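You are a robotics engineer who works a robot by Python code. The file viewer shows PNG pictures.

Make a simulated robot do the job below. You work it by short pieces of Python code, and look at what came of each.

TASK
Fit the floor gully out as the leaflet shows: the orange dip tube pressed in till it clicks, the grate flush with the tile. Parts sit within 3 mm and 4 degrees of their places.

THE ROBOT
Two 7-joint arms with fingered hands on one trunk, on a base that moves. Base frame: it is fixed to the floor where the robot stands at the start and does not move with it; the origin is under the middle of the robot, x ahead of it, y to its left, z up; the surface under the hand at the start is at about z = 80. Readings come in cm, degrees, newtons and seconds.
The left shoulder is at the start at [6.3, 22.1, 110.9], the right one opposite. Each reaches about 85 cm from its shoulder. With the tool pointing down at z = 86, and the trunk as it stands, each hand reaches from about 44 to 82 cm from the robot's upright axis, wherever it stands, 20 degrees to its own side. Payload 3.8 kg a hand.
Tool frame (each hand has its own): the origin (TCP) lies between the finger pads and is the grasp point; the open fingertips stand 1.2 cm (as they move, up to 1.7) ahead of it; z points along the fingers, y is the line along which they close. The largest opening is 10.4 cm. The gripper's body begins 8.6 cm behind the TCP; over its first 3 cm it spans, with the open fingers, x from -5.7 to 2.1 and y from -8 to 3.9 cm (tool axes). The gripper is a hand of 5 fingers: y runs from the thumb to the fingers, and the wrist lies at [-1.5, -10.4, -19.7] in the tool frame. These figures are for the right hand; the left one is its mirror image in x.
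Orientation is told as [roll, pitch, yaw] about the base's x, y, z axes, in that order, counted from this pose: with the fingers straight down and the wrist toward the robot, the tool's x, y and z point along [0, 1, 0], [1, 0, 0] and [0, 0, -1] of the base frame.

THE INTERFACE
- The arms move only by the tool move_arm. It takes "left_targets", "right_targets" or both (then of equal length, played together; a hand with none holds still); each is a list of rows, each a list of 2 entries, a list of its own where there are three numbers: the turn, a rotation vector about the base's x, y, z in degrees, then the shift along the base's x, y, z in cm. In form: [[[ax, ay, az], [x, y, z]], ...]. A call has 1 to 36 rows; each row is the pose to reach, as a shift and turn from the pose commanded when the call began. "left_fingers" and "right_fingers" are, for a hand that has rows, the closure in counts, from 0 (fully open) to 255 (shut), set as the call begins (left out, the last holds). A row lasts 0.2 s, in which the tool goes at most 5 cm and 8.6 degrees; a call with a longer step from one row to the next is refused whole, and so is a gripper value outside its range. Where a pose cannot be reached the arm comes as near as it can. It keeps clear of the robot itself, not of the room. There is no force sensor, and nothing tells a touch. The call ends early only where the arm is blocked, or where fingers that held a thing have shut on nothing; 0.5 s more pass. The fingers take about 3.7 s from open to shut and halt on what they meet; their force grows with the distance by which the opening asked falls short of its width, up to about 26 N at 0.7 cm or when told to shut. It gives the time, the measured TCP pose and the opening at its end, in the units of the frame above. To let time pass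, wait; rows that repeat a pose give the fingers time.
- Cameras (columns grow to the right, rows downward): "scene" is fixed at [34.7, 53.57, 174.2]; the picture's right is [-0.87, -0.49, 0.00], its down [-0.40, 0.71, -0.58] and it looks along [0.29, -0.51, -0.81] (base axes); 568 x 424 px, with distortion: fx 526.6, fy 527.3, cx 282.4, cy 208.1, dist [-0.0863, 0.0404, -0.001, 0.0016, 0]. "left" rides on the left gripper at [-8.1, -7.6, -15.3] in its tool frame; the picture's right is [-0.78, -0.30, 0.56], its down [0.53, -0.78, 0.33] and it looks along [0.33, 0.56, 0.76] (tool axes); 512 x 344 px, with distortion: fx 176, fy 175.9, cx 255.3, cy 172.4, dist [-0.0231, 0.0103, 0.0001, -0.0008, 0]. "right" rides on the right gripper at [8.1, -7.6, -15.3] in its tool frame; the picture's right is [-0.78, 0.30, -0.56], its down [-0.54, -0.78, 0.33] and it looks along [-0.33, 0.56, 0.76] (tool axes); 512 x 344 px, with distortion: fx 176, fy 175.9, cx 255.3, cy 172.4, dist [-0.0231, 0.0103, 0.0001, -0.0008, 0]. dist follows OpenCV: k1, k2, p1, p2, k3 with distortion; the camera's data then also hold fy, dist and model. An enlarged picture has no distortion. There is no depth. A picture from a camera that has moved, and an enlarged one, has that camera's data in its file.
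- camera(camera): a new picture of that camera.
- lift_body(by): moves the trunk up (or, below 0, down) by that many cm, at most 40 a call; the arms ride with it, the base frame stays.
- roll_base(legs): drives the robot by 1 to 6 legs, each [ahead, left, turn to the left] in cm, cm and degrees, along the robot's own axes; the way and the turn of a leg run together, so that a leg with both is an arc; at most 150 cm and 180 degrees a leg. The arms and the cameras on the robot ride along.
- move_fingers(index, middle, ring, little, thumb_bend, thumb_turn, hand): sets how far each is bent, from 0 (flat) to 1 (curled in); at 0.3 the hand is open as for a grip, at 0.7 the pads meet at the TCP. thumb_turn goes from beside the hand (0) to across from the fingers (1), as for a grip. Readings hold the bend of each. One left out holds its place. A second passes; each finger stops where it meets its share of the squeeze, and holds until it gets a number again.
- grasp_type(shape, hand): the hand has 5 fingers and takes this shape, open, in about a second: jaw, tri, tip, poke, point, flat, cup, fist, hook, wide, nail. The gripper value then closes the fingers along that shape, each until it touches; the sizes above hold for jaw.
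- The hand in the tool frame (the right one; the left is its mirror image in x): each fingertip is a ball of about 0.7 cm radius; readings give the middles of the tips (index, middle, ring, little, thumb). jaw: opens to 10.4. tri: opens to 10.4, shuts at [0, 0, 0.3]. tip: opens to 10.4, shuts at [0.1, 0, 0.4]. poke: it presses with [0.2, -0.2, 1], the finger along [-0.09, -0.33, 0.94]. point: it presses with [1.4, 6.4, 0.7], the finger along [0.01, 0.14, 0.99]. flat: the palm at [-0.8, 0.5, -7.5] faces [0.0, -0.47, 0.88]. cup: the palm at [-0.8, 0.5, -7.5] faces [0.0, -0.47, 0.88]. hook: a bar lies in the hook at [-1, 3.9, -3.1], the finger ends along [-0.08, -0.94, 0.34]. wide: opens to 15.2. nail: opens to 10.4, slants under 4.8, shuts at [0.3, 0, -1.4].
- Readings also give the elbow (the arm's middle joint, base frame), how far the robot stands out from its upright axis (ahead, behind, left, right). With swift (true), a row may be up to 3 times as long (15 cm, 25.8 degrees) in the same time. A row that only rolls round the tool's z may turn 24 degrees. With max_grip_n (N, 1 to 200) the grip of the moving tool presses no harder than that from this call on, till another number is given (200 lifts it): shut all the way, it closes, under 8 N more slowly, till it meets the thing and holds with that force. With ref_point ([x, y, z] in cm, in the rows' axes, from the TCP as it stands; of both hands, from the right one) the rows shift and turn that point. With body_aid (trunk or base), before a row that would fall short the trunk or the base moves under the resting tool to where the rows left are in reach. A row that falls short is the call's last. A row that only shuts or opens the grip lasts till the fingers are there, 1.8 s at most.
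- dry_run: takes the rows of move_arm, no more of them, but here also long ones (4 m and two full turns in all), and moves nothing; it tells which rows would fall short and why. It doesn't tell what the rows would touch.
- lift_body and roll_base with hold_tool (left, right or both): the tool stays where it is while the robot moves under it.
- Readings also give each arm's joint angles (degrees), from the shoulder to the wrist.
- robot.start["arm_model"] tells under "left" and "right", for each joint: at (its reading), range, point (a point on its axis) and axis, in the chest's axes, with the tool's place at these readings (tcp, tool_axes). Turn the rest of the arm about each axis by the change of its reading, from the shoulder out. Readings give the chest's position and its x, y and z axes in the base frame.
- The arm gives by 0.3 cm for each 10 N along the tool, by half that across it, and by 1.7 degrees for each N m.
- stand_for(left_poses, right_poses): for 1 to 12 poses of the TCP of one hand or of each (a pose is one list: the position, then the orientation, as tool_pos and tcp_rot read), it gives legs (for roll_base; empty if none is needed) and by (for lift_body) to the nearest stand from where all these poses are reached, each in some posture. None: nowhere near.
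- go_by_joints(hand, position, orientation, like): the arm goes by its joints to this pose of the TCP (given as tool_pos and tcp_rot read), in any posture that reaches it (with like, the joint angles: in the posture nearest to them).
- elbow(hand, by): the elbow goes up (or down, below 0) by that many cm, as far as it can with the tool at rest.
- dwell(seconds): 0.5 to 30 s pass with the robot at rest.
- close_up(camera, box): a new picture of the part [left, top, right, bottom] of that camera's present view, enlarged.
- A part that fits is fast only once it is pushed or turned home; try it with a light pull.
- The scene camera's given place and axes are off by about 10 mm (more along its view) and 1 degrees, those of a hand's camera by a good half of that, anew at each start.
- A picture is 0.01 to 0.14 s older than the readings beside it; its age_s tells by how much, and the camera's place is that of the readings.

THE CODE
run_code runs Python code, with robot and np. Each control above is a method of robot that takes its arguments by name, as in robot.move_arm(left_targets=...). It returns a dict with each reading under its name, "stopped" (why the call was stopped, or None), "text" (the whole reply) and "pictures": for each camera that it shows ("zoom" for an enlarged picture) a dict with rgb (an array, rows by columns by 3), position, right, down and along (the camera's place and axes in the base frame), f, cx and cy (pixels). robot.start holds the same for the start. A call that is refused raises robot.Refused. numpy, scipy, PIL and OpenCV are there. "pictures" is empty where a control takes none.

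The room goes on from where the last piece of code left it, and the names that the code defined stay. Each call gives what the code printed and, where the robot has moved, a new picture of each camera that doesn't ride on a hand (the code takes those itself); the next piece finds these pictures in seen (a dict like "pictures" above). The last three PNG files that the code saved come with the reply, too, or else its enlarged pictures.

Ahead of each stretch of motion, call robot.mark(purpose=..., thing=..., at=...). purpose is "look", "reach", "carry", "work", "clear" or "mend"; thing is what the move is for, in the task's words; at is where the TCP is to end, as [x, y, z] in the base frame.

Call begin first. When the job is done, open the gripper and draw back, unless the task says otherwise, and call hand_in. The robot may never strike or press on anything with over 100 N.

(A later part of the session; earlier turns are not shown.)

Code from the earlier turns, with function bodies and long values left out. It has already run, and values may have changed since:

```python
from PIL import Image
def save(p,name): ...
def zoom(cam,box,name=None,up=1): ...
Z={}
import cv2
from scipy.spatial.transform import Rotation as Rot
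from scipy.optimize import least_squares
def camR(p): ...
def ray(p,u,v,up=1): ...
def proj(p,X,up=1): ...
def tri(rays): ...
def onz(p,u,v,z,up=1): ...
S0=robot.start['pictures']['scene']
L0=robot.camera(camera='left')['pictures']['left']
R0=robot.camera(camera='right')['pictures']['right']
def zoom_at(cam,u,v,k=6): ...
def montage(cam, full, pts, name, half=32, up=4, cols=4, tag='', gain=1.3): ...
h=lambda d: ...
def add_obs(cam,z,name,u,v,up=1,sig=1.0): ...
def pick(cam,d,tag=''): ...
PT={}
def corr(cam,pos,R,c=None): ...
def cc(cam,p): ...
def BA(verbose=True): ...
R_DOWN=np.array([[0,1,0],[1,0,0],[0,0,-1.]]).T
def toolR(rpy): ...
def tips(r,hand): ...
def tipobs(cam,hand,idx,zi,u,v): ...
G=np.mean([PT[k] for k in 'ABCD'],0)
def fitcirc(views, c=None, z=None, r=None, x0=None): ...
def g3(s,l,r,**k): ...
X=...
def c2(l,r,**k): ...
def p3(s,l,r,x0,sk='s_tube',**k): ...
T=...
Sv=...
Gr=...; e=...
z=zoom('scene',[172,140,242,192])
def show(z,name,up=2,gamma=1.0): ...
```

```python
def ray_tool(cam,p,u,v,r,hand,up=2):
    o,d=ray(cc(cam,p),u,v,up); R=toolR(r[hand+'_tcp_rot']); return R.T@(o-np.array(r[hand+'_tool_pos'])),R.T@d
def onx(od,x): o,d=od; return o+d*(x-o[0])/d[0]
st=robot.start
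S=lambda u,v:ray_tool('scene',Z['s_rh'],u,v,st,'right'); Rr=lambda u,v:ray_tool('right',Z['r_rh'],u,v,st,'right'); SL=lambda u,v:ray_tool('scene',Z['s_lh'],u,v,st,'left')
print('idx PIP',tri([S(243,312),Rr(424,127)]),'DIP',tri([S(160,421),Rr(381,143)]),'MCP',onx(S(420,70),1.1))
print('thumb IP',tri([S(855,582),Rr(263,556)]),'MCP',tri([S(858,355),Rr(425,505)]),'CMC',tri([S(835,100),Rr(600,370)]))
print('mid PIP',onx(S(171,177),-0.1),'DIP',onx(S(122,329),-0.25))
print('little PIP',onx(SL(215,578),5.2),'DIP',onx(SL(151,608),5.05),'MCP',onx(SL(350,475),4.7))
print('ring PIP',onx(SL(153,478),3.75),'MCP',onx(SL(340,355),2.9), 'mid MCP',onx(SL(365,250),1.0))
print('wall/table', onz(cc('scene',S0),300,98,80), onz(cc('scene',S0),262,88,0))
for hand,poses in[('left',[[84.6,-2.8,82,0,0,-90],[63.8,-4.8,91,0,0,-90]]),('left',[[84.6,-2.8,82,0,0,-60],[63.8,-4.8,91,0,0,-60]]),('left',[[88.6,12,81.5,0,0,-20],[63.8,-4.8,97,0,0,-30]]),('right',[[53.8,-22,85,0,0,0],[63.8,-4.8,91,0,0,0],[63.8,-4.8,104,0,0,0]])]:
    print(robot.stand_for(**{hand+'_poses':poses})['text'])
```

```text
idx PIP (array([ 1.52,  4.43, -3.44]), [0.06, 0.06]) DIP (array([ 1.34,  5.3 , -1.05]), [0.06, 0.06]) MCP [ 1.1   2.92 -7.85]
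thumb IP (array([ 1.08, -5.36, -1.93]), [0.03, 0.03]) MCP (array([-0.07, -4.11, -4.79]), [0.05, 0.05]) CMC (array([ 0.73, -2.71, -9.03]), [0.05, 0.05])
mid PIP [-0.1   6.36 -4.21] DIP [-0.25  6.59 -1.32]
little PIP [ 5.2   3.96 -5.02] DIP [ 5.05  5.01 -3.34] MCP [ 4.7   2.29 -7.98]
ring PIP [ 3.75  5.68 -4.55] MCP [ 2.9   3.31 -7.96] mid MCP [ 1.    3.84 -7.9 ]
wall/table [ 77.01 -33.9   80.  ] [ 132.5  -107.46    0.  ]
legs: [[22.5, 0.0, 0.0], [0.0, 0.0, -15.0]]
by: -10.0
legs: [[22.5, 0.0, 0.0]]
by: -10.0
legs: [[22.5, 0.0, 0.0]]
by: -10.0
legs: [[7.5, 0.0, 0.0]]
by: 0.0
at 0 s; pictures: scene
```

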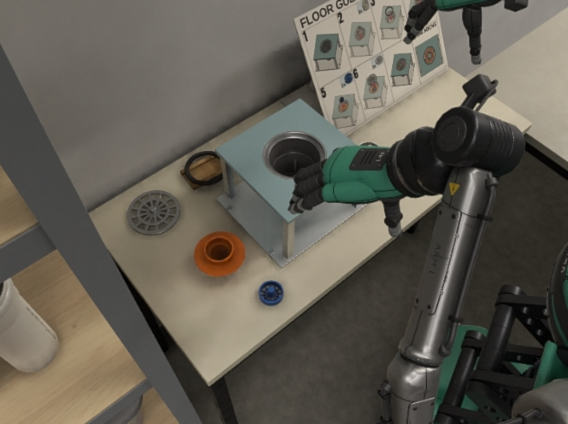

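```python
nv=PT['B']-PT['A']; nv[2]=0; nv/=np.linalg.norm(nv); tv=np.array([-nv[1],nv[0],0]); print(nv,np.degrees(np.arctan2(nv[1],nv[0])))
uw=lambda P:np.array([P@nv,P@tv,P[2]])
xy=lambda u,w,z:nv*u+tv*w+np.array([0,0,z])
s0,l0,r0=cc('scene',S0),cc('left',L0),cc('right',R0)
def vline(a,b):
    (o1,d1),(o2,d2)=a,b; s=np.linalg.solve(np.array([d1[:2],-d2[:2]]).T,(o2-o1)[:2]); return uw(o1+d1*s[0])
for a in[(0,90),(0,390),(400,845),(290,845)]:
    for b in[(0,225),(0,290)]:
        print('near post',a,b,vline(ray(s0,*a,2),ray(l0,*b,2)))
print('far post',vline(ray(l0,400,130,2),ray(r0,297,30,2)))
print('T',uw(PT['T1']),uw(PT['T2']),uw(onz(s0,1064,247,80,2)))
print('wall floor',uw(onz(s0,620,167,0,2)),uw(onz(s0,620,167,80,2)),uw(onz(l0,890,55,80,2)))
print('wheel L',tri([ray(l0,750,598,2),ray(r0,40,513,2)]),'wheel R',tri([ray(l0,950,508,2),ray(r0,258,610,2)]))
q=cc('scene',Z['s_ring2'])
b=onz(q,358,820,80.0,2);print('rest corner',b,uw(b))
def onv(od,P): o,d=od; return o+d*((P-o)[:2]@d[:2])/(d[:2]@d[:2])
print('plate top',onv(ray(q,356,807,2),b),'rail top',onv(ray(q,352,772,2),b))
zt=onv(ray(q,352,772,2),b)[2]
for p in[(314,735),(165,541),(131,503),(690,268),(805,470),(808,525)]: print(p,uw(onz(q,*p,zt,2)))
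P=onz(q,575,250,zt,2); ztop=onv(ray(q,573,223,2),P)[2];print('ring top',ztop)
RG,e=fitcirc([('scene',Z['s_ring2'],2,[(573,223),(277,470),(540,661),(350,300),(350,603),(700,245),(720,625),(780,295)])],z=ztop,x0=[84,-3,81,4]);print(RG,e,uw(RG[:3]))
print(fitcirc([('scene',Z['s_ring2'],2,[(575,177),(204,470),(300,273),(680,186)])],z=ztop-.1,c=RG,x0=[84,-3,81,4]))
show(zoom('scene',[380,250,568,424]),'a.png',2,0.6)
show(zoom('right',[0,225,180,344]),'b.png',2,0.6)
show(zoom('left',[340,228,512,344]),'c.png',2,0.6)
r=robot.dry_run(right_targets=[[[0,0,0],[0,0,-25]]]);print(r)
```

```text
[ 0.93 -0.37  0.  ] -21.600436441081825
near post (0, 90) (0, 225) [ 45.63  59.75 151.33]
near post (0, 90) (0, 290) [ 41.66  60.2  153.9 ]
near post (0, 390) (0, 225) [ 47.94  65.34 137.  ]
near post (0, 390) (0, 290) [ 43.14  65.1  141.82]
near post (400, 845) (0, 225) [45.84 60.25 43.78]
near post (400, 845) (0, 290) [41.8  60.65 59.25]
near post (290, 845) (0, 225) [49.72 69.66 57.29]
near post (290, 845) (0, 290) [44.25 68.78 74.11]
far post [ 87.16  62.34 110.92]
T [87.14 56.13 79.88] [41.14 56.08 79.88] [ 41.03 -41.61  80.  ]
wall floor [150.6  -70.79   0.  ] [86.57 -8.69 80.  ] [86.84 -4.03 80.  ]
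wheel L (array([ 11.66,  33.61, -34.54]), [3.91, 3.91]) wheel R (array([ 11.29, -31.99, -36.29]), [4.79, 4.79])
rest corner [84.32  3.07 80.  ] [77.27 33.89 80.  ]
plate top [84.31  3.06 80.29] rail top [84.28  3.02 81.07]
(314, 735) [78.1  33.87 81.07]
(165, 541) [82.21 33.54 81.07]
(131, 503) [83.07 33.52 81.07]
(690, 268) [81.55 25.08 81.07]
(805, 470) [77.54 26.01 81.07]
(808, 525) [76.72 26.55 81.07]
ring top 81.64669224198927
[84.64 -2.84 81.65  3.94] 0.067 [79.74 28.52 81.65]
(array([84.64, -2.84, 81.55,  4.93]), 0.048)
{'stopped': None, 'text': 'every row is in reach\nright fingertips at the last pose, as now bent (base frame): [[50.7, -21.3, 91.0], [50.8, -23.0, 90.9], [50.8, -24.7, 91.3], [50.6, -26.2, 93.2], [39.0, -21.9, 91.1]]', 'every row is in reach': '', 'right fingertips at the last pose, as now bent (base frame)': [[50.7, -21.3, 91.0], [50.8, -23.0, 90.9], [50.8, -24.7, 91.3], [50.6, -26.2, 93.2], [39.0, -21.9, 91.1]], 'pictures': {}}
at 0 s; pictures: scene, a.png, b.png, c.png
```

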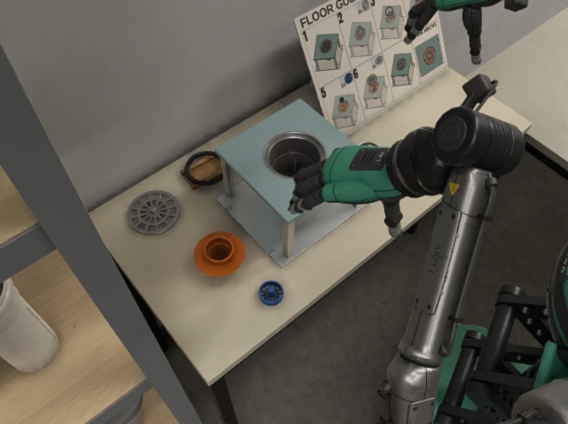

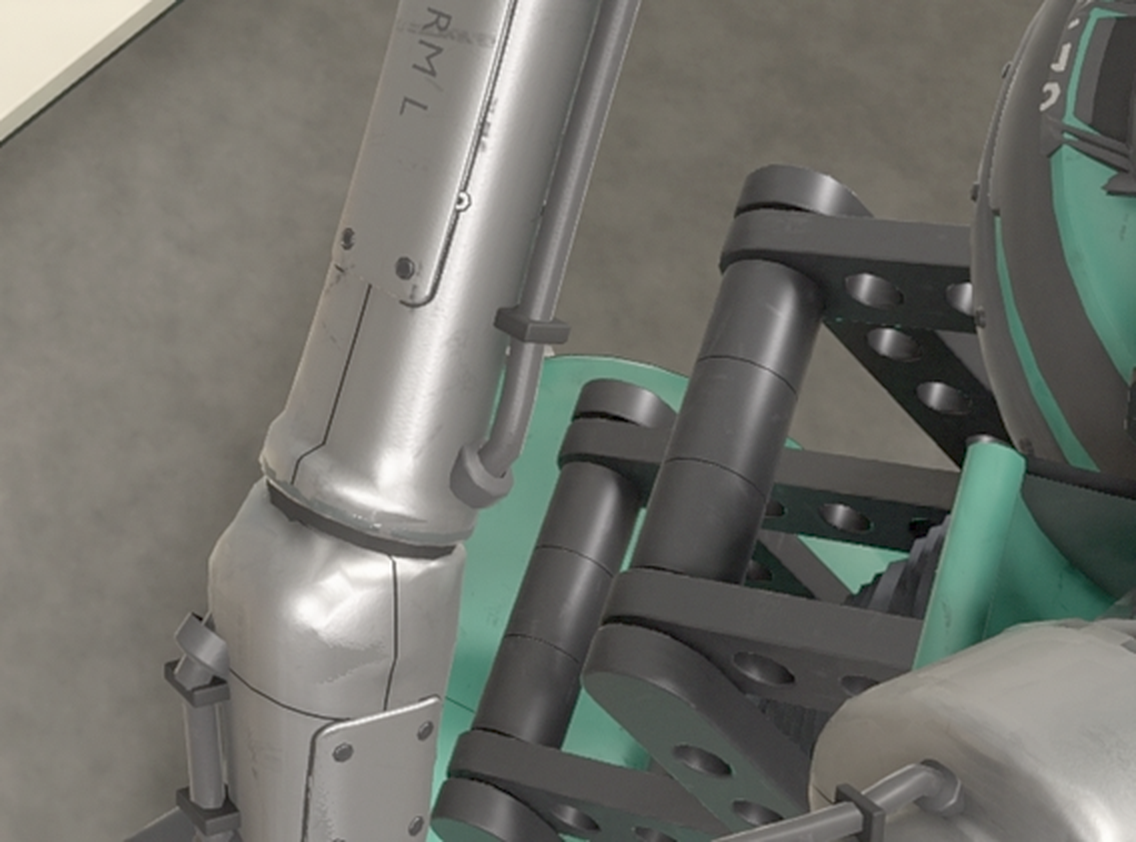

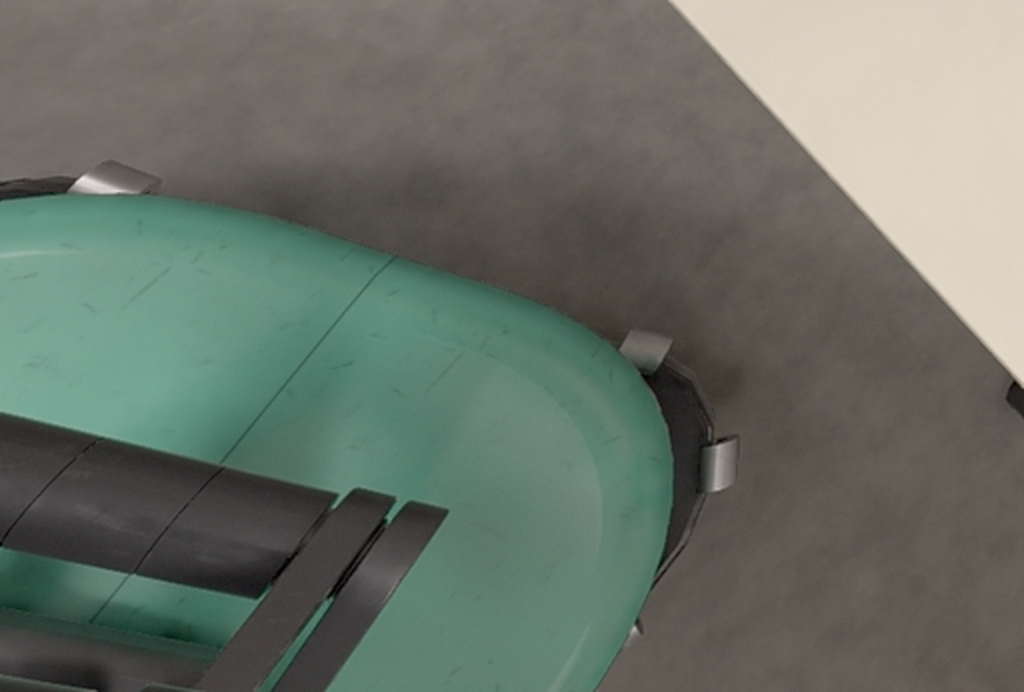

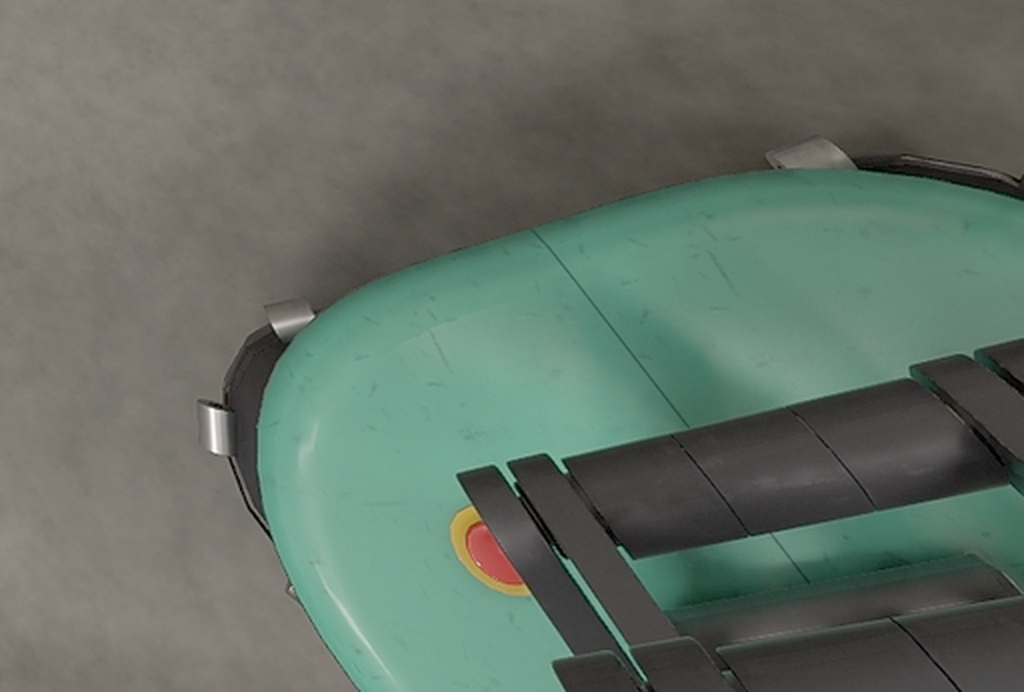

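```python
za=cc('scene',zoom('scene',[380,250,568,424]));zb=cc('right',zoom('right',[0,225,180,344]));zc=cc('left',zoom('left',[340,228,512,344]))
print(tri([ray(zb,170,520,2),ray(zc,835,460,2)]),tri([ray(zb,45,500,2),ray(zc,712,485,2)]))
def ony(od,y): o,d=od; return o+d*(y-o[1])/d[1]
print('upper bar',ony(ray(za,720,465,2),0),'lower bar',ony(ray(za,555,630,2),0),'chest',[ony(ray(za,970,250,2),y) for y in(0,5,10)])
print('base front',tri([ray(zb,396,256,2),ray(zc,532,229,2)]))
print('leg',uw(onz(l0,650,448,0,2)),uw(onz(s0,822,460,0,2)),uw(onz(r0,140,345,0,2)),uw(onz(r0,362,588,0,2)))
AM=robot.start['arm_model']
def fk(hand,q):
    m=AM[hand]; R=np.eye(3); t=np.zeros(3); pts=[]
    for i in range(7):
        p=R@np.array(m['point'][i])+t; a=R@np.array(m['axis'][i]); pts.append(p)
        Ri=Rot.from_rotvec(a/np.linalg.norm(a)*np.radians(q[i]-m['at'][i])).as_matrix()
        R=Ri@R; t=Ri@(t-p)+p
    return R@np.array(m['tcp'])+t, R@np.array(m['tool_axes']).T, np.array(pts)
def ik(hand,P,Rt,cp,cR,q0,w=0.002):
    Pc=cR.T@(np.array(P)-cp); Rc=cR.T@Rt; rg=np.array(AM[hand]['range'])
    q0=np.clip(q0,rg[:,0]+.1,rg[:,1]-.1)
    def f(q):
        p,R,_=fk(hand,q); return np.concatenate([p-Pc,Rot.from_matrix(R@Rc.T).as_rotvec()*30,(q-q0)*w])
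    s=least_squares(f,q0,bounds=(rg[:,0],rg[:,1]),max_nfev=60)
    pts=fk(hand,s.x)[2]@cR.T+cp
    return s.x,float(np.linalg.norm(s.fun[:6])),pts
cR0=np.array(st['chest axes']).T; cp0=np.array(st['chest position'])
def stand(u,w,head,dz=0):
    Rz=Rot.from_euler('z',head,degrees=True).as_matrix(); return xy(u,w,dz)+Rz@cp0,Rz@cR0
YN=np.degrees(np.arctan2(nv[1],nv[0]))
for S_ in[(20,12,YN,0),(20,12,YN,-8),(20,10,YN-10,0),(20,14,YN-15,0)]:
    cp,cR=stand(*S_);print(S_)
    q=np.array(st['left_joint angles'])
    for n,P,rpy in[('g',G+[0,0,8],[0,0,YN-45]),('ring',RG[:3],[0,0,YN-80]),('g',G+[0,0,-4],[0,0,YN-70]),('tube',T[:3],[0,0,YN-30]),('sieve',PT['sieve'],[0,0,YN-30]),('grate',PT['grate'],[0,0,YN-30])]:
        q,e,pts=ik('left',P,toolR(rpy),cp,cR,q);print('  ',n,q.round(),round(e,2),'elbow',uw(pts[3]).round(),'wrist',uw(pts[5]).round())
    q=np.array(st['right_joint angles'])
    for n,P,rpy in[('cup',PT['cup'],[0,0,YN+10]),('g',G+[0,0,8],[0,0,YN+25]),('g',G+[0,0,-4],[0,0,YN+25])]:
        q,e,pts=ik('right',P,toolR(rpy),cp,cR,q);print('  R',n,q.round(),round(e,2),'elbow',uw(pts[3]).round(),'wrist',uw(pts[5]).round())
```

```text
(array([14.1 , -2.25, 46.18]), [0.01, 0.01]) (array([13.67,  2.76, 44.85]), [0.17, 0.17])
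upper bar [13.02  0.   66.77] lower bar [13.16  0.   41.39] chest [array([12.02,  0.  , 90.63]), array([14.08,  5.  , 98.17]), array([ 16.15,  10.  , 105.72])]
base front (array([23.49,  0.21, 23.56]), [0.0, 0.0])
leg [43.68 54.52  0.  ] [ 63.26 -45.62   0.  ] [43.14 55.04  0.  ] [ 42.74 -40.7    0.  ]
(20, 12, np.float64(-21.600436441081825), 0)
   g [ 87.  51. -51. 130.  82. -85.  30.] 0.0 elbow [ 46.  55. 108.] wrist [ 55.  27. 123.]
   ring [ 69.  37. -53.  70.  92. -76. -59.] 0.0 elbow [48. 50. 99.] wrist [ 79.  39. 101.]
   g [ 62.  53. -48. 127.  81. -74.  -6.] 0.0 elbow [ 43.  56. 100.] wrist [ 59.  29. 111.]
   tube [ -4.  36.  25. 140.  60. -91. -11.] 0.0 elbow [23. 52. 88.] wrist [ 50.  47. 106.]
   sieve [-16.   9.  33. 144.  55. -98. -33.] 6.13 elbow [16. 40. 84.] wrist [ 44.  48. 100.]
   grate [ 36.  18.  11.  93.  37. -91. -35.] 0.0 elbow [41. 44. 87.] wrist [ 70.  50. 102.]
  R cup [-44. 128.  43. 144.  49. -59.  93.] 1.59 elbow [ 43. -32. 121.] wrist [ 50.  -3. 106.]
  R g [-55. 147.  90. 124.  80. -72.  72.] 3.28 elbow [ 50. -24. 122.] wrist [ 52.   9. 123.]
  R g [-66. 147.  79. 129.  59. -66.  80.] 3.59 elbow [ 52. -24. 116.] wrist [ 52.   9. 111.]
(20, 12, np.float64(-21.600436441081825), -8)
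   g [ 95.  44. -45. 122.  89. -95.  30.] 0.0 elbow [ 49.  53. 103.] wrist [ 55.  27. 123.]
   ring [ 75.  37. -49.  73.  92. -84. -53.] 0.0 elbow [49. 50. 94.] wrist [ 79.  39. 101.]
   g [ 73.  49. -44. 125.  89. -83.  -2.] 0.0 elbow [46. 55. 95.] wrist [ 59.  29. 111.]
   tube [  13.   39.   26.  140.   67. -106.   -3.] 0.0 elbow [30. 53. 81.] wrist [ 50.  47. 106.]
   sieve [   3.   24.   36.  144.   69. -115.  -14.] 7.72 elbow [25. 47. 77.] wrist [ 46.  49. 102.]
   grate [ 44.  27.   6.  95.  44. -97. -25.] 0.0 elbow [43. 47. 83.] wrist [ 70.  50. 102.]
  R cup [-23. 128.  43. 144.  74. -57.  82.] 1.81 elbow [ 39. -32. 118.] wrist [ 50.  -3. 106.]
  R g [-42. 147.  90. 118.  94. -72.  65.] 3.7 elbow [ 47. -24. 119.] wrist [ 52.   9. 122.]
  R g [-62. 147.  90. 126.  71. -73.  74.] 3.22 elbow [ 51. -24. 111.] wrist [ 52.   9. 111.]
(20, 10, np.float64(-31.600436441081825), 0)
   g [ 90.  76. -52. 138.  92. -78.  29.] 0.0 elbow [ 44.  56. 111.] wrist [ 55.  27. 123.]
   ring [ 65.  59. -55.  81. 103. -69. -59.] 0.0 elbow [ 49.  51. 102.] wrist [ 79.  39. 101.]
   g [ 65.  80. -52. 136.  92. -59.  -7.] 0.0 elbow [ 42.  57. 108.] wrist [ 59.  29. 111.]
   tube [ 70. 128. -79. 142.  95. -30.  -7.] 0.0 elbow [ 22.  57. 119.] wrist [ 50.  47. 106.]
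   sieve [ 55. 135. -95. 144. 141. -12. -68.] 6.08 elbow [ 21.  55. 124.] wrist [42. 49. 99.]
   grate [ 75.  88. -78.  98.  96. -40. -15.] 0.0 elbow [ 39.  59. 110.] wrist [ 70.  50. 102.]
  R cup [-47. 145.  51. 138.  50. -55.  99.] 0.0 elbow [ 42. -31. 123.] wrist [ 48.  -4. 106.]
  R g [-56. 147.  90. 126.  78. -61.  67.] 9.51 elbow [ 44. -30. 121.] wrist [ 50.   2. 122.]
  R g [-66. 147.  79. 130.  59. -55.  74.] 9.97 elbow [ 45. -31. 116.] wrist [ 51.   1. 111.]
(20, 14, np.float64(-36.600436441081825), 0)
   g [ 90.  74. -51. 140.  89. -81.  37.] 0.0 elbow [ 49.  57. 111.] wrist [ 55.  27. 123.]
   ring [ 62.  64. -55.  88. 103. -64. -54.] 0.0 elbow [ 51.  55. 103.] wrist [ 79.  39. 101.]
   g [ 63.  80. -51. 139.  87. -59.   2.] 0.0 elbow [ 46.  59. 108.] wrist [ 59.  29. 111.]
   tube [ 67. 131. -79. 144.  94. -27.  -3.] 1.81 elbow [ 25.  60. 121.] wrist [ 52.  48. 106.]
   sieve [  58.  136. -103.  144.  152.  -10.  -81.] 8.55 elbow [ 24.  59. 123.] wrist [43. 52. 98.]
   grate [ 74.  94. -80. 105.  91. -37.  -6.] 0.0 elbow [ 40.  62. 111.] wrist [ 70.  50. 102.]
  R cup [-47. 142.  50. 137.  51. -50.  90.] 0.0 elbow [ 37. -30. 122.] wrist [ 48.  -4. 106.]
  R g [-56. 147.  90. 126.  80. -59.  62.] 8.57 elbow [ 40. -28. 121.] wrist [ 50.   3. 122.]
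  R g [-66. 147.  79. 130.  60. -53.  69.] 9.02 elbow [ 41. -29. 116.] wrist [ 50.   3. 111.]
at 0 s; pictures: 087_zoom.png, 088_zoom.png, 089_zoom.png
```

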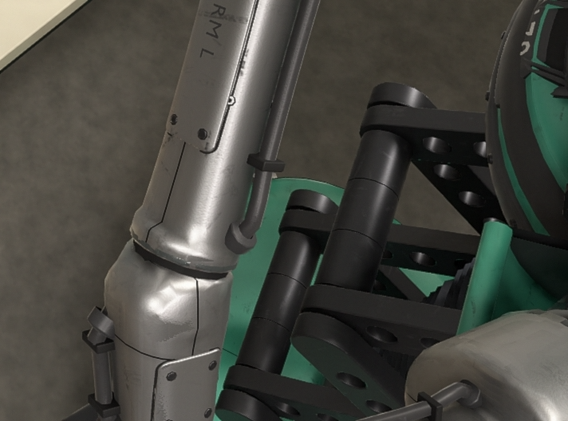

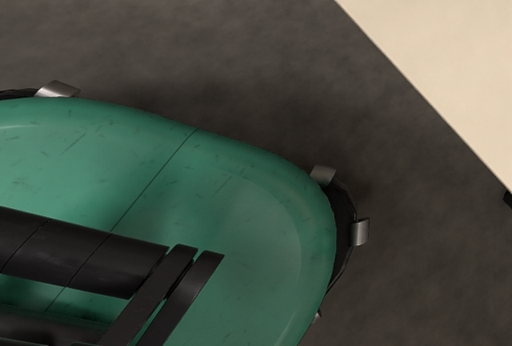

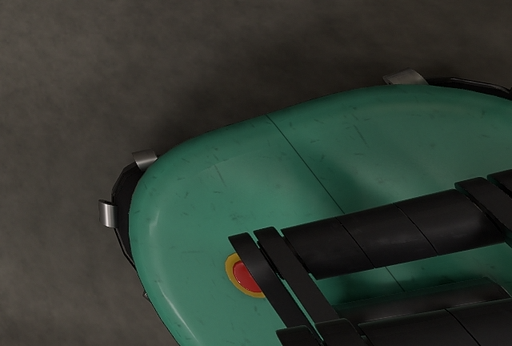

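```python
def ori(hand,yaw_rel,tilt=0,pitch=0):
    # tilt: top of the hand leans to the thumb/index side; pitch>0: wrist goes back and down
    s=1 if hand=='right' else -1
    return (Rot.from_euler('z',YN+yaw_rel,degrees=True)*Rot.from_euler('x',-s*tilt,degrees=True)*Rot.from_euler('y',-pitch,degrees=True)).as_matrix()@R_DOWN
def rpy_of(R): return Rot.from_matrix(R@R_DOWN.T).as_euler('xyz',degrees=True)
def emu(hand,S_,poses):
    u,w,head=S_; Rz=Rot.from_euler('z',head,degrees=True).as_matrix(); b=xy(u,w,0)
    p0=np.array(st[hand+'_tool_pos']);R0_=toolR(st[hand+'_tcp_rot'])
    rows=[[Rot.from_matrix(Rz.T@R@R0_.T).as_rotvec(degrees=True).tolist(),(Rz.T@(P-b)-p0).tolist()] for P,R in poses]
    return robot.dry_run(**{hand+'_targets':rows})['text'].split(hand+' fingertips')[0]
up=lambda P,z:np.array([P[0],P[1],z])
for S_ in[(19,3,YN),(17,3,YN),(19,6,YN),(19,3,YN+8),(16,5,YN-8)]:
    print(S_)
    o=ori('right',30,10)
    print(' R',emu('right',S_,[(up(PT['cup'],98),o),(up(PT['cup'],85.5),o),(up(PT['cup'],104),o),(up(G,104),o),(up(G,91),o),(up(G,102),o)]))
    o=ori('left',-80,8);o2=ori('left',-45,10);o3=ori('left',-60,10)
    print(' L',emu('left',S_,[(up(RG,102),o),(up(RG,82),o),(up(RG,100),o),(up(G,100),o3),(up(G,92),o3),(up(G,101),o3),(up(T,101),o2),(up(T,86),o2),(up(T,105),o2),(up(G,105),o2),(up(G,93),o2),(up(G,100),o2),(up(Sv,100),o3),(up(Sv,82),o3),(up(Sv,100),o3),(up(G,100),o2),(up(G,94),o2),(up(G,100),o2),(up(Gr,100),o2),(up(Gr,81.5),o2),(up(Gr,100),o2),(up(G,100),o2)]))
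```

```text
(19, 3, np.float64(-21.600436441081825))
 R right hand would fall short: row 4, 5, 6 (row 4: joint 2 at its end (1 is at the shoulder); short by 15.6 cm and 0.0 degrees; another posture of the arm reaches the last pose; with body_aid the robot looks for a place from which the rows are in reach)

 L left hand would fall short: row 13, 14, 15, 16 (row 13: joint 4 at its end (1 is at the shoulder); short by 12.4 cm and 8.0 degrees; another posture of the arm reaches the last pose; with body_aid the robot looks for a place from which the rows are in reach)

(17, 3, np.float64(-21.600436441081825))
 R right hand would fall short: row 4, 5, 6 (row 4: joint 2 at its end (1 is at the shoulder); short by 15.7 cm and 0.0 degrees; another posture of the arm reaches the last pose; with body_aid the robot looks for a place from which the rows are in reach)

 L every row is in reach

(19, 6, np.float64(-21.600436441081825))
 R right hand would fall short: row 4, 5, 6 (row 4: joint 2 at its end (1 is at the shoulder); short by 12.5 cm and 0.0 degrees; another posture of the arm reaches the last pose; with body_aid the robot looks for a place from which the rows are in reach)

 L left hand would fall short: row 13, 14, 15, 16 (row 13: joint 4 at its end (1 is at the shoulder); short by 15.4 cm and 10.0 degrees; another posture of the arm reaches the last pose; with body_aid the robot looks for a place from which the rows are in reach)

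(19, 3, np.float64(-13.600436441081825))
 R right hand would fall short: row 2, 3, 4, 5, 6 (row 2: joint 4 at its end (1 is at the shoulder); short by 11.5 cm and 0.0 degrees; another posture of the arm reaches the last pose; with body_aid the robot looks for a place from which the rows are in reach)

 L every row is in reach

(16, 5, np.float64(-29.600436441081825))
 R right hand would fall short: row 4, 5, 6 (row 4: joint 2 at its end (1 is at the shoulder); short by 18.4 cm and 0.0 degrees; the last pose is in reach with the trunk moved by -5.0 cm; with body_aid the robot looks for a place from which the rows are in reach)

 L left hand would fall short: row 13, 14, 15, 16 (row 13: joint 4 at its end (1 is at the shoulder); short by 13.6 cm and 9.0 degrees; another posture of the arm reaches the last pose; with body_aid the robot looks for a place from which the rows are in reach)
at 0 s; pictures: scene
```

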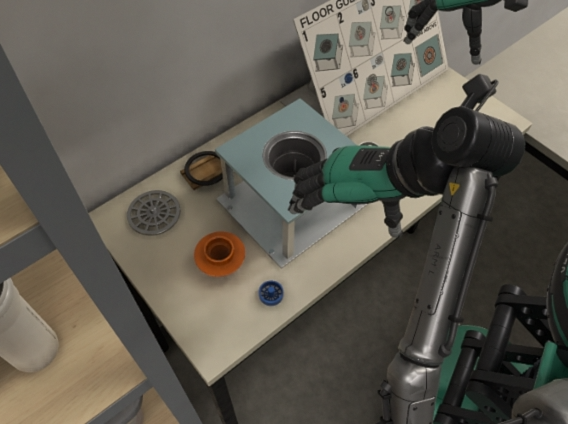

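```python
cp,cR=stand(17,4,YN)
o=ori('right',30,10)
for q0 in[[60,60,-45,130,80,-75,20],[90,70,-60,130,80,-75,20],[40,50,-20,130,70,-85,20],[100,90,-70,130,80,-65,20]]:
    q=np.array(q0,float);print(q0)
    for n,P in[('pre',up(PT['cup'],100)),('cup',up(PT['cup'],85.5)),('lift',up(PT['cup'],104)),('g',up(G,104)),('g',up(G,91))]:
        q,e,pts=ik('right',P,o,cp,cR,q);print('  R',n,q.round(),round(e,2),'elbow',uw(pts[3]).round(),'wrist',uw(pts[5]).round())
        if n=='pre':
            qs=np.array(st['right_joint angles'])
            print('    path',[uw(cR@fk('right',qs+(q-qs)*s)[0]+cp).round().tolist() for s in np.linspace(0,1,7)])
for S_ in[(17,4,YN),(16,4,YN),(15,4,YN),(17,5,YN+3)]:
    o=ori('left',-80,8);o2=ori('left',-30,10);o3=ori('left',-60,10)
    print(S_,' L',emu('left',S_,[(up(RG,102),o),(up(RG,81.5),o),(up(RG,100),o),(up(G,100),o3),(up(G,92),o3),(up(G,101),o3),(up(T,101),o2),(up(T,86),o2),(up(T,105),o2),(up(G,105),o2),(up(G,93),o2),(up(G,100),o2),(up(Sv,100),o3),(up(Sv,82),o3),(up(Sv,100),o3),(up(G,100),o2),(up(G,94),o2),(up(G,100),o2),(up(Gr,100),o2),(up(Gr,81.5),o2),(up(Gr,100),o2),(up(G,100),o2)]))
```

```text
[60, 60, -45, 130, 80, -75, 20]
  R pre [  83.   37.  -56.  134.   57. -103.   48.] 0.0 elbow [ 48. -34. 105.] wrist [ 48.  -4. 120.]
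    path [[62.0, -18.0, 116.0], [61.0, -27.0, 113.0], [61.0, -29.0, 108.0], [61.0, -26.0, 103.0], [62.0, -18.0, 100.0], [61.0, -9.0, 99.0], [58.0, -1.0, 100.0]]
  R cup [ 68.  43. -72. 136.  34. -87.  50.] 0.0 elbow [ 43. -36.  99.] wrist [ 48.  -4. 105.]
  R lift [  88.   34.  -53.  131.   63. -106.   48.] 0.0 elbow [ 49. -33. 107.] wrist [ 48.  -4. 124.]
  R g [  98.   -1.  -67.   97.   52. -103.   53.] 0.0 elbow [ 52. -15. 111.] wrist [ 51.  15. 124.]
  R g [ 87.   3. -80. 102.  41. -93.  58.] 0.0 elbow [ 52. -17. 105.] wrist [ 51.  15. 111.]
[90, 70, -60, 130, 80, -75, 20]
  R pre [ 97.  42. -69. 134.  65. -93.  54.] 0.0 elbow [ 47. -36. 111.] wrist [ 48.  -4. 120.]
    path [[62.0, -18.0, 116.0], [61.0, -27.0, 114.0], [61.0, -29.0, 109.0], [62.0, -25.0, 104.0], [62.0, -17.0, 102.0], [61.0, -8.0, 101.0], [58.0, -1.0, 100.0]]
  R cup [ 83.  45. -86. 136.  39. -82.  58.] 0.0 elbow [ 45. -37. 104.] wrist [ 48.  -4. 105.]
  R lift [101.  40. -65. 131.  70. -97.  52.] 0.0 elbow [ 47. -35. 112.] wrist [ 48.  -4. 124.]
  R g [108.   2. -75.  97.  61. -95.  58.] 0.0 elbow [ 52. -16. 115.] wrist [ 51.  15. 124.]
  R g [ 97.   4. -88. 102.  49. -87.  65.] 0.0 elbow [ 53. -17. 109.] wrist [ 51.  15. 111.]
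[40, 50, -20, 130, 70, -85, 20]
  R pre [  70.   27.  -45.  134.   47. -114.   39.] 0.0 elbow [ 47. -30.  99.] wrist [ 48.  -4. 120.]
    path [[62.0, -18.0, 116.0], [61.0, -27.0, 113.0], [60.0, -30.0, 106.0], [61.0, -27.0, 101.0], [61.0, -20.0, 98.0], [61.0, -10.0, 98.0], [58.0, -1.0, 100.0]]
  R cup [ 53.  38. -59. 136.  28. -93.  40.] 0.0 elbow [ 41. -34.  94.] wrist [ 48.  -4. 105.]
  R lift [  79.   27.  -45.  131.   56. -115.   42.] 0.0 elbow [ 49. -30. 103.] wrist [ 48.  -4. 124.]
  R g [  91.   -5.  -61.   97.   43. -108.   47.] 0.0 elbow [ 52. -13. 107.] wrist [ 51.  15. 124.]
  R g [ 79.   1. -74. 102.  34. -98.  52.] 0.0 elbow [ 51. -16. 101.] wrist [ 51.  15. 111.]
[100, 90, -70, 130, 80, -65, 20]
  R pre [108.  44. -79. 134.  69. -87.  56.] 0.0 elbow [ 46. -37. 114.] wrist [ 48.  -4. 120.]
    path [[62.0, -18.0, 116.0], [61.0, -26.0, 114.0], [61.0, -28.0, 109.0], [62.0, -24.0, 105.0], [62.0, -15.0, 103.0], [61.0, -6.0, 102.0], [58.0, -1.0, 100.0]]
  R cup [ 93.  45. -95. 136.  41. -78.  63.] 0.0 elbow [ 46. -37. 108.] wrist [ 48.  -4. 105.]
  R lift [110.  43. -73. 131.  74. -91.  54.] 0.0 elbow [ 46. -36. 116.] wrist [ 48.  -4. 124.]
  R g [114.   3. -80.  97.  67. -90.  60.] 0.0 elbow [ 52. -17. 118.] wrist [ 51.  15. 124.]
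  R g [104.   4. -93. 102.  55. -82.  68.] 0.0 elbow [ 53. -17. 112.] wrist [ 51.  15. 111.]
(17, 4, np.float64(-21.600436441081825))  L left hand would fall short: row 13 (row 13: joint 4 at its end (1 is at the shoulder); short by 10.2 cm and 13.0 degrees; another posture of the arm reaches the last pose; with body_aid the robot looks for a place from which the rows are in reach)

(16, 4, np.float64(-21.600436441081825))  L every row is in reach

(15, 4, np.float64(-21.600436441081825))  L every row is in reach

(17, 5, np.float64(-18.600436441081825))  L every row is in reach
at 0 s; pictures: scene
```

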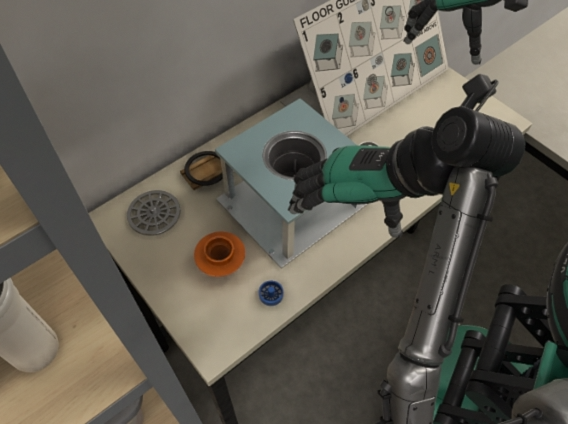

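```python
robot.mark(purpose='reach',thing='grey trap cup',at=xy(61,-18.4,116.3).round(1).tolist())
r=robot.roll_base(legs=[[16.5,0.5,-21.7]]);print(r['text'])
LAST=r
L1=robot.camera(camera='left')['pictures']['left']; R1=robot.camera(camera='right')['pictures']['right']
show(L1,'a.png');show(R1,'b.png')
```

```text
clock: 2.4
left_tool_pos: [63.68, -2.14, 119.21]
left_tcp_rot: [0.0, 0.1, -21.8]
left_opening: 10.37
left_shape: jaw
left_bend: [0.3, 0.3, 0.3, 0.3, 0.3, 0.97]
left_fingertips: [[-0.56, 5.75, 0.3], [1.12, 5.91, 0.4], [2.8, 5.98, 0.03], [4.24, 5.72, -1.93], [0.07, -5.84, 0.15]]
left_joint angles: [110.9, 48.6, -48.6, 112.6, 80.8, -115.2, 55.6]
left_elbow: [56.34, 26.98, 116.33]
right_tool_pos: [49.5, -39.7, 116.26]
right_tcp_rot: [0.0, 0.0, -21.8]
right_opening: 10.39
right_shape: jaw
right_bend: [0.3, 0.3, 0.3, 0.3, 0.3, 0.97]
right_fingertips: [[0.64, 5.76, 0.32], [-1.11, 5.95, 0.45], [-2.79, 5.88, -0.03], [-4.31, 5.71, -1.92], [0.06, -5.93, 0.24]]
right_joint angles: [4.9, 125.5, 40.6, 116.6, 110.0, -72.4, 47.4]
right_elbow: [8.7, -48.05, 128.98]
trunk travel left (down, up): [-19.0, 26.6]
robot x, y, heading: [15.88, -2.65, -21.8]
stands out: [52.6, 36.4, 50.4, 52.7]
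chest position: [18.2, -3.48, 111.49]
chest axes: [[0.9121, -0.3655, -0.1856], [0.3719, 0.9283, 0.0001], [0.1722, -0.0692, 0.9826]]
at 2 s; pictures: scene, a.png, b.png
```

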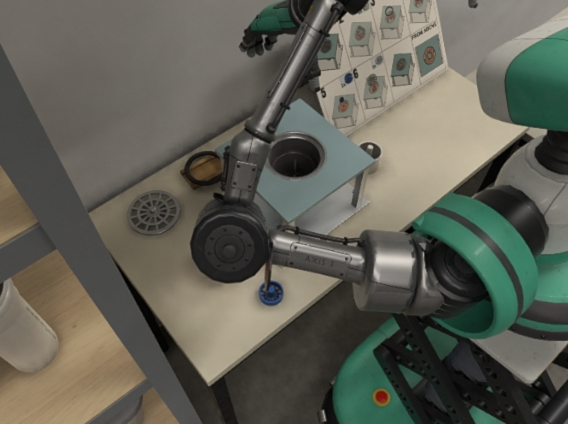

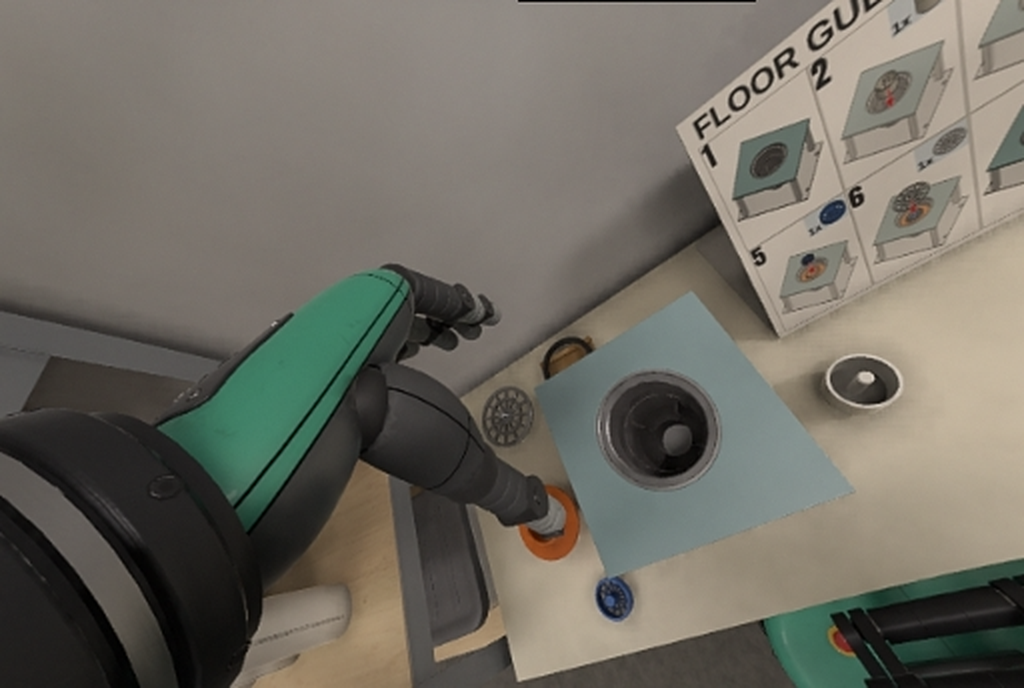

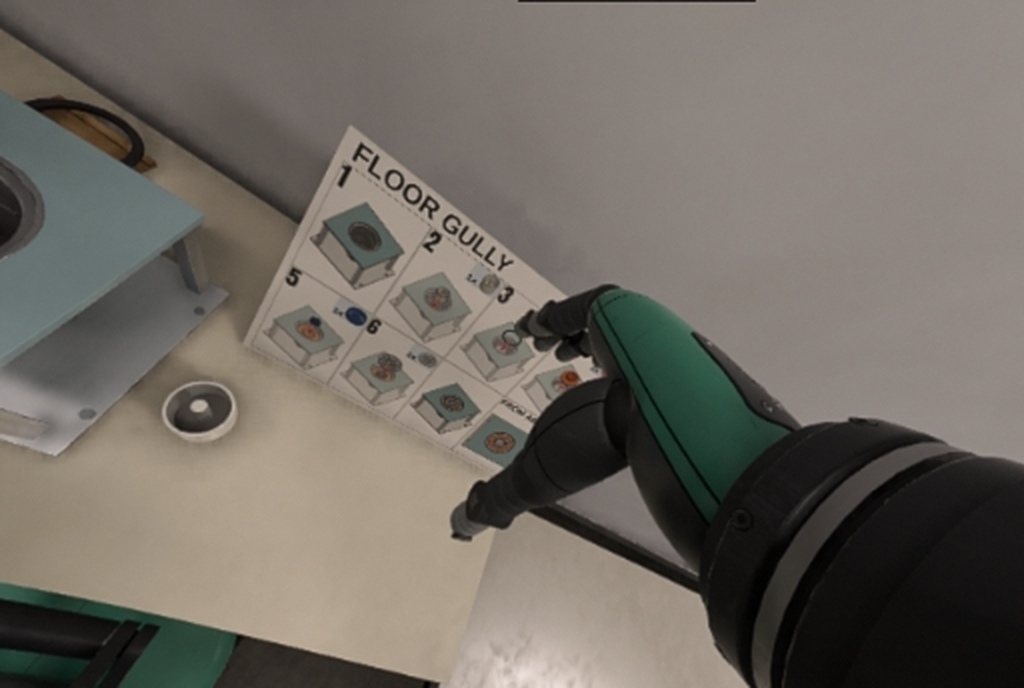

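```python
def lm(cam,names,name,tag,cols=4,half=24):
    full=robot.camera(camera=cam)['pictures'][cam]; q=cc(cam,full)
    montage(cam,full,{n:proj(q,PT[n])[0] for n in names},name,tag=tag,cols=cols,half=half)
lm('left',['B','C','D','cup','grate','sieve','LF1','LF2'],'a.png','v1')
lm('right',['C','PD','cup','LF1','LF2'],'b1.png','v1',cols=5)
lm('scene',['D','PD','cup','LF2'],'b2.png','v1',cols=5)
def vcat(names,out):
    ims=[np.array(Image.open(n)) for n in names]; Image.fromarray(np.vstack(ims)).save(out)
    import os
    for n in names: os.remove(n)
vcat(['b1.png','b2.png'],'b.png')
show(zoom('scene',[360,0,450,66]),'c.png',2,0.8)
```

```text
at 2 s; pictures: a.png, b.png, c.png
```

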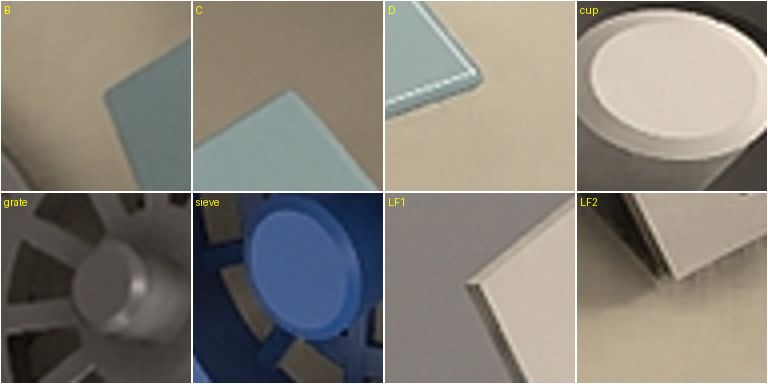

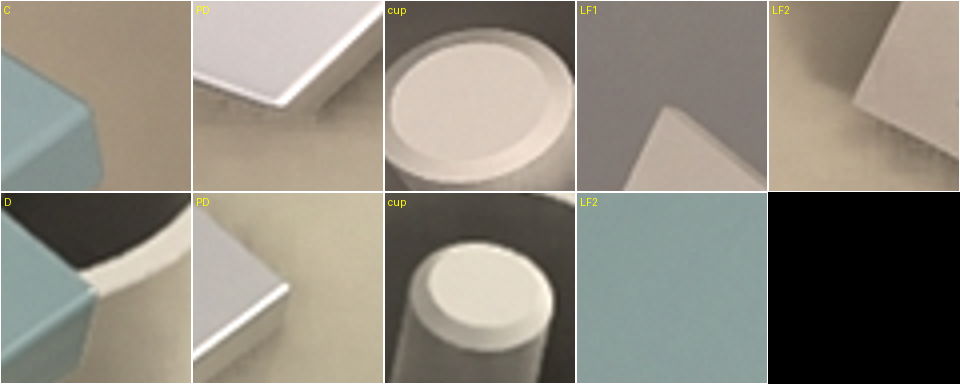

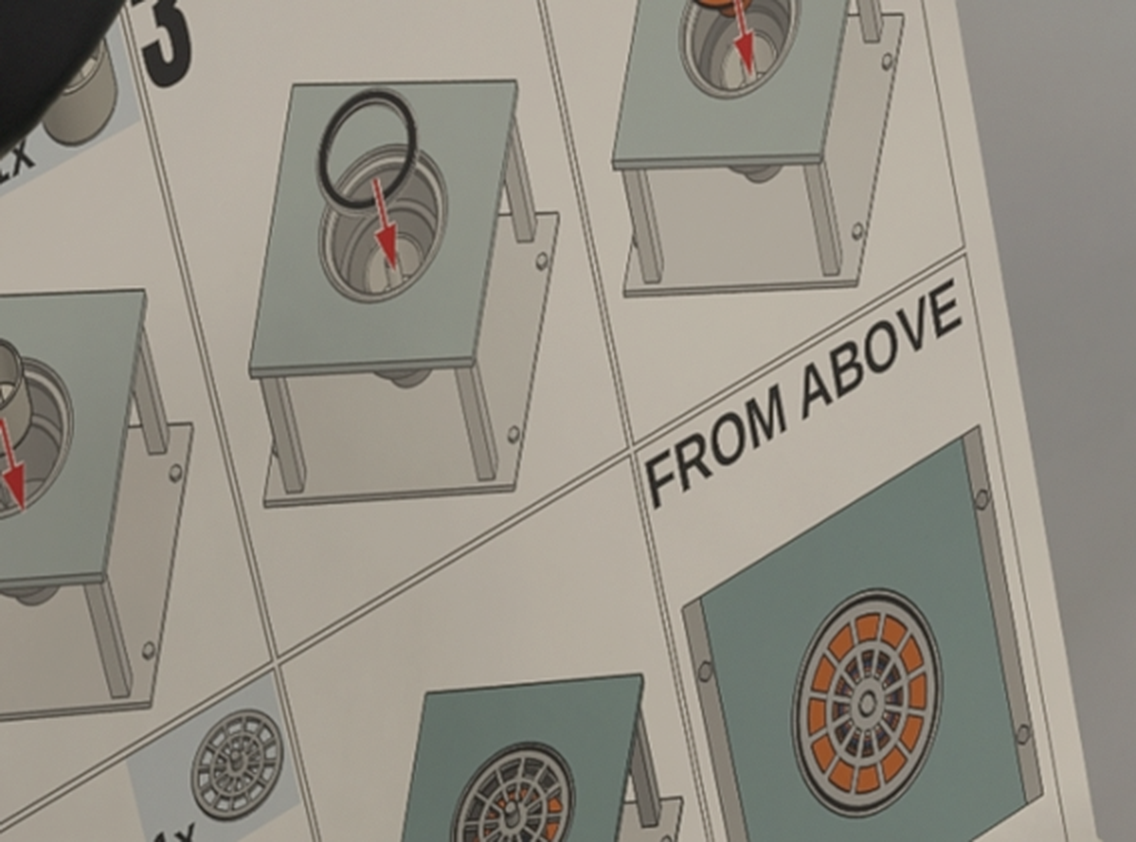

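```python
pick('left',dict(B=(104,95),C=(291,89),D=(476,72),cup=(675,78),grate=(102,284),sieve=(298,269),LF1=(479,285),LF2=(677,279)),'v1')
pick('right',dict(C=(88,108),PD=(284,104),cup=(470,101),LF1=(666,105),LF2=(853,103)),'v1')
pick('scene',dict(D=(96,289-192),PD=(288,286-192),cup=(484,285-192)),'v1')
BA()
G=np.mean([PT[k] for k in 'ABCD'],0);print(G)
z=zoom('scene',[405,25,455,85]); z0=zoom('scene',[360,0,450,66])
src=np.array([proj(z,sum(a*b for a,b in zip(ray(z0,u,v,2),(1,50))))[0] for u,v in[(699,597),(962,437),(1027,803),(757,962)]],np.float32)
Hm=cv2.getPerspectiveTransform(src,np.array([[50,50],[650,50],[650,650],[50,650]],np.float32))
a=cv2.warpPerspective(z['rgb'],Hm,(700,700),flags=cv2.INTER_CUBIC)
b=zoom('right',[240,140,310,210])['rgb']; b=cv2.resize(b,(int(b.shape[1]*700/b.shape[0]),700))
Image.fromarray(np.hstack([a,b])).save('a.png')
Z['r_ring']=zoom('right',[0,38,86,96]);show(Z['r_ring'],'b1.png',2,0.6)
Z['l_ring']=zoom('left',[250,158,316,202]);show(Z['l_ring'],'b2.png',2,0.6);vcat(['b1.png','b2.png'],'b.png')
Z['l_gul2']=zoom('left',[280,180,380,250]);show(Z['l_gul2'],'c.png',2,0.6)
print(Z['r_ring']['rgb'].shape)
```

```text
scene [-1.19  0.75  0.63 -0.54  1.42  0.36] +- [0.12 0.15 0.14 0.23 0.2  0.28]
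left [-1.19 -0.24  0.31 -0.04  0.19 -0.03] +- [0.14 0.14 0.14 0.12 0.1  0.11]
right [ 0.01 -0.28 -0.04  0.3  -0.29 -1.17] +- [0.14 0.15 0.15 0.1  0.11 0.13]
A [57.55  9.47 95.51] +- [0.13 0.12 0.15] s0.01 l0.01 r0.01
B [77.95  1.39 95.52] +- [0.18 0.14 0.16] s0.00 l0.01 r0.01 l0.02
C [ 69.85 -19.04  95.51] +- [0.14 0.14 0.16] s0.01 l0.02 r0.01 l0.00 r0.02
PA [58.11 10.88 80.46] +- [0.16 0.13 0.21] s0.01 l0.00 r0.01
sieve [57.07 16.84 82.46] +- [0.16 0.14 0.2 ] s0.02 l0.03 r0.02 l0.01
grate [88.46 12.12 81.93] +- [0.26 0.18 0.22] s0.01 l0.03 r0.02 l0.01
T2 [58.79 37.01 79.88] +- [0.2  0.19 0.23] s0.01 l0.01
LF1 [ 76.73 -28.81 106.48] +- [0.16 0.16 0.15] s0.01 r0.01 l0.01 r0.01
LF3 [ 47.87 -61.62  81.  ] +- [0.2  0.65 0.63] s0.01 r0.01
D [ 49.46 -10.96  95.51] +- [0.1  0.1  0.15] l0.01 r0.02 l0.01 s0.01
PD [ 48.91 -12.33  80.46] +- [0.12 0.11 0.21] l0.01 r0.01 r0.01 s0.00
cup [ 53.69 -21.93  86.12] +- [0.12 0.12 0.19] l0.01 r0.01 l0.02 r0.01 s0.00
T1 [101.46  20.11  79.87] +- [0.35 0.22 0.24] l0.01 r0.01
LF2 [ 62.75 -23.24  80.46] +- [0.15 0.14 0.22] l0.01 r0.01 l0.01 r0.01
tip0_left4 [ 38.49  18.2  118.93] +- [0.09 0.09 0.09] s0.02 l0.02
tip0_right4 [ 39.02 -21.81 116.04] +- [0.07 0.09 0.09] s0.04 r0.04
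tip0_right0 [ 50.72 -21.21 115.97] +- [0.08 0.09 0.09] s0.01
left [ 36.7   9.8 134.5] [ 0.02 -0.01 -0.05  0.01 -0.01  0.01]
left [ 53.6  -7.2 134.4] [-0.03  0.01  0.06 -0.01  0.01 -0.01]
right [ 37.2 -13.9 131.6] [-0.01 -0.03 -0.01 -0.01  0.   -0.  ]
right [ 45.4 -29.3 131.5] [ 0.01  0.03  0.01  0.01 -0.01  0.  ]
[63.7  -4.79 95.51]
(346, 512, 3)
at 2 s; pictures: a.png, b.png, c.png
```

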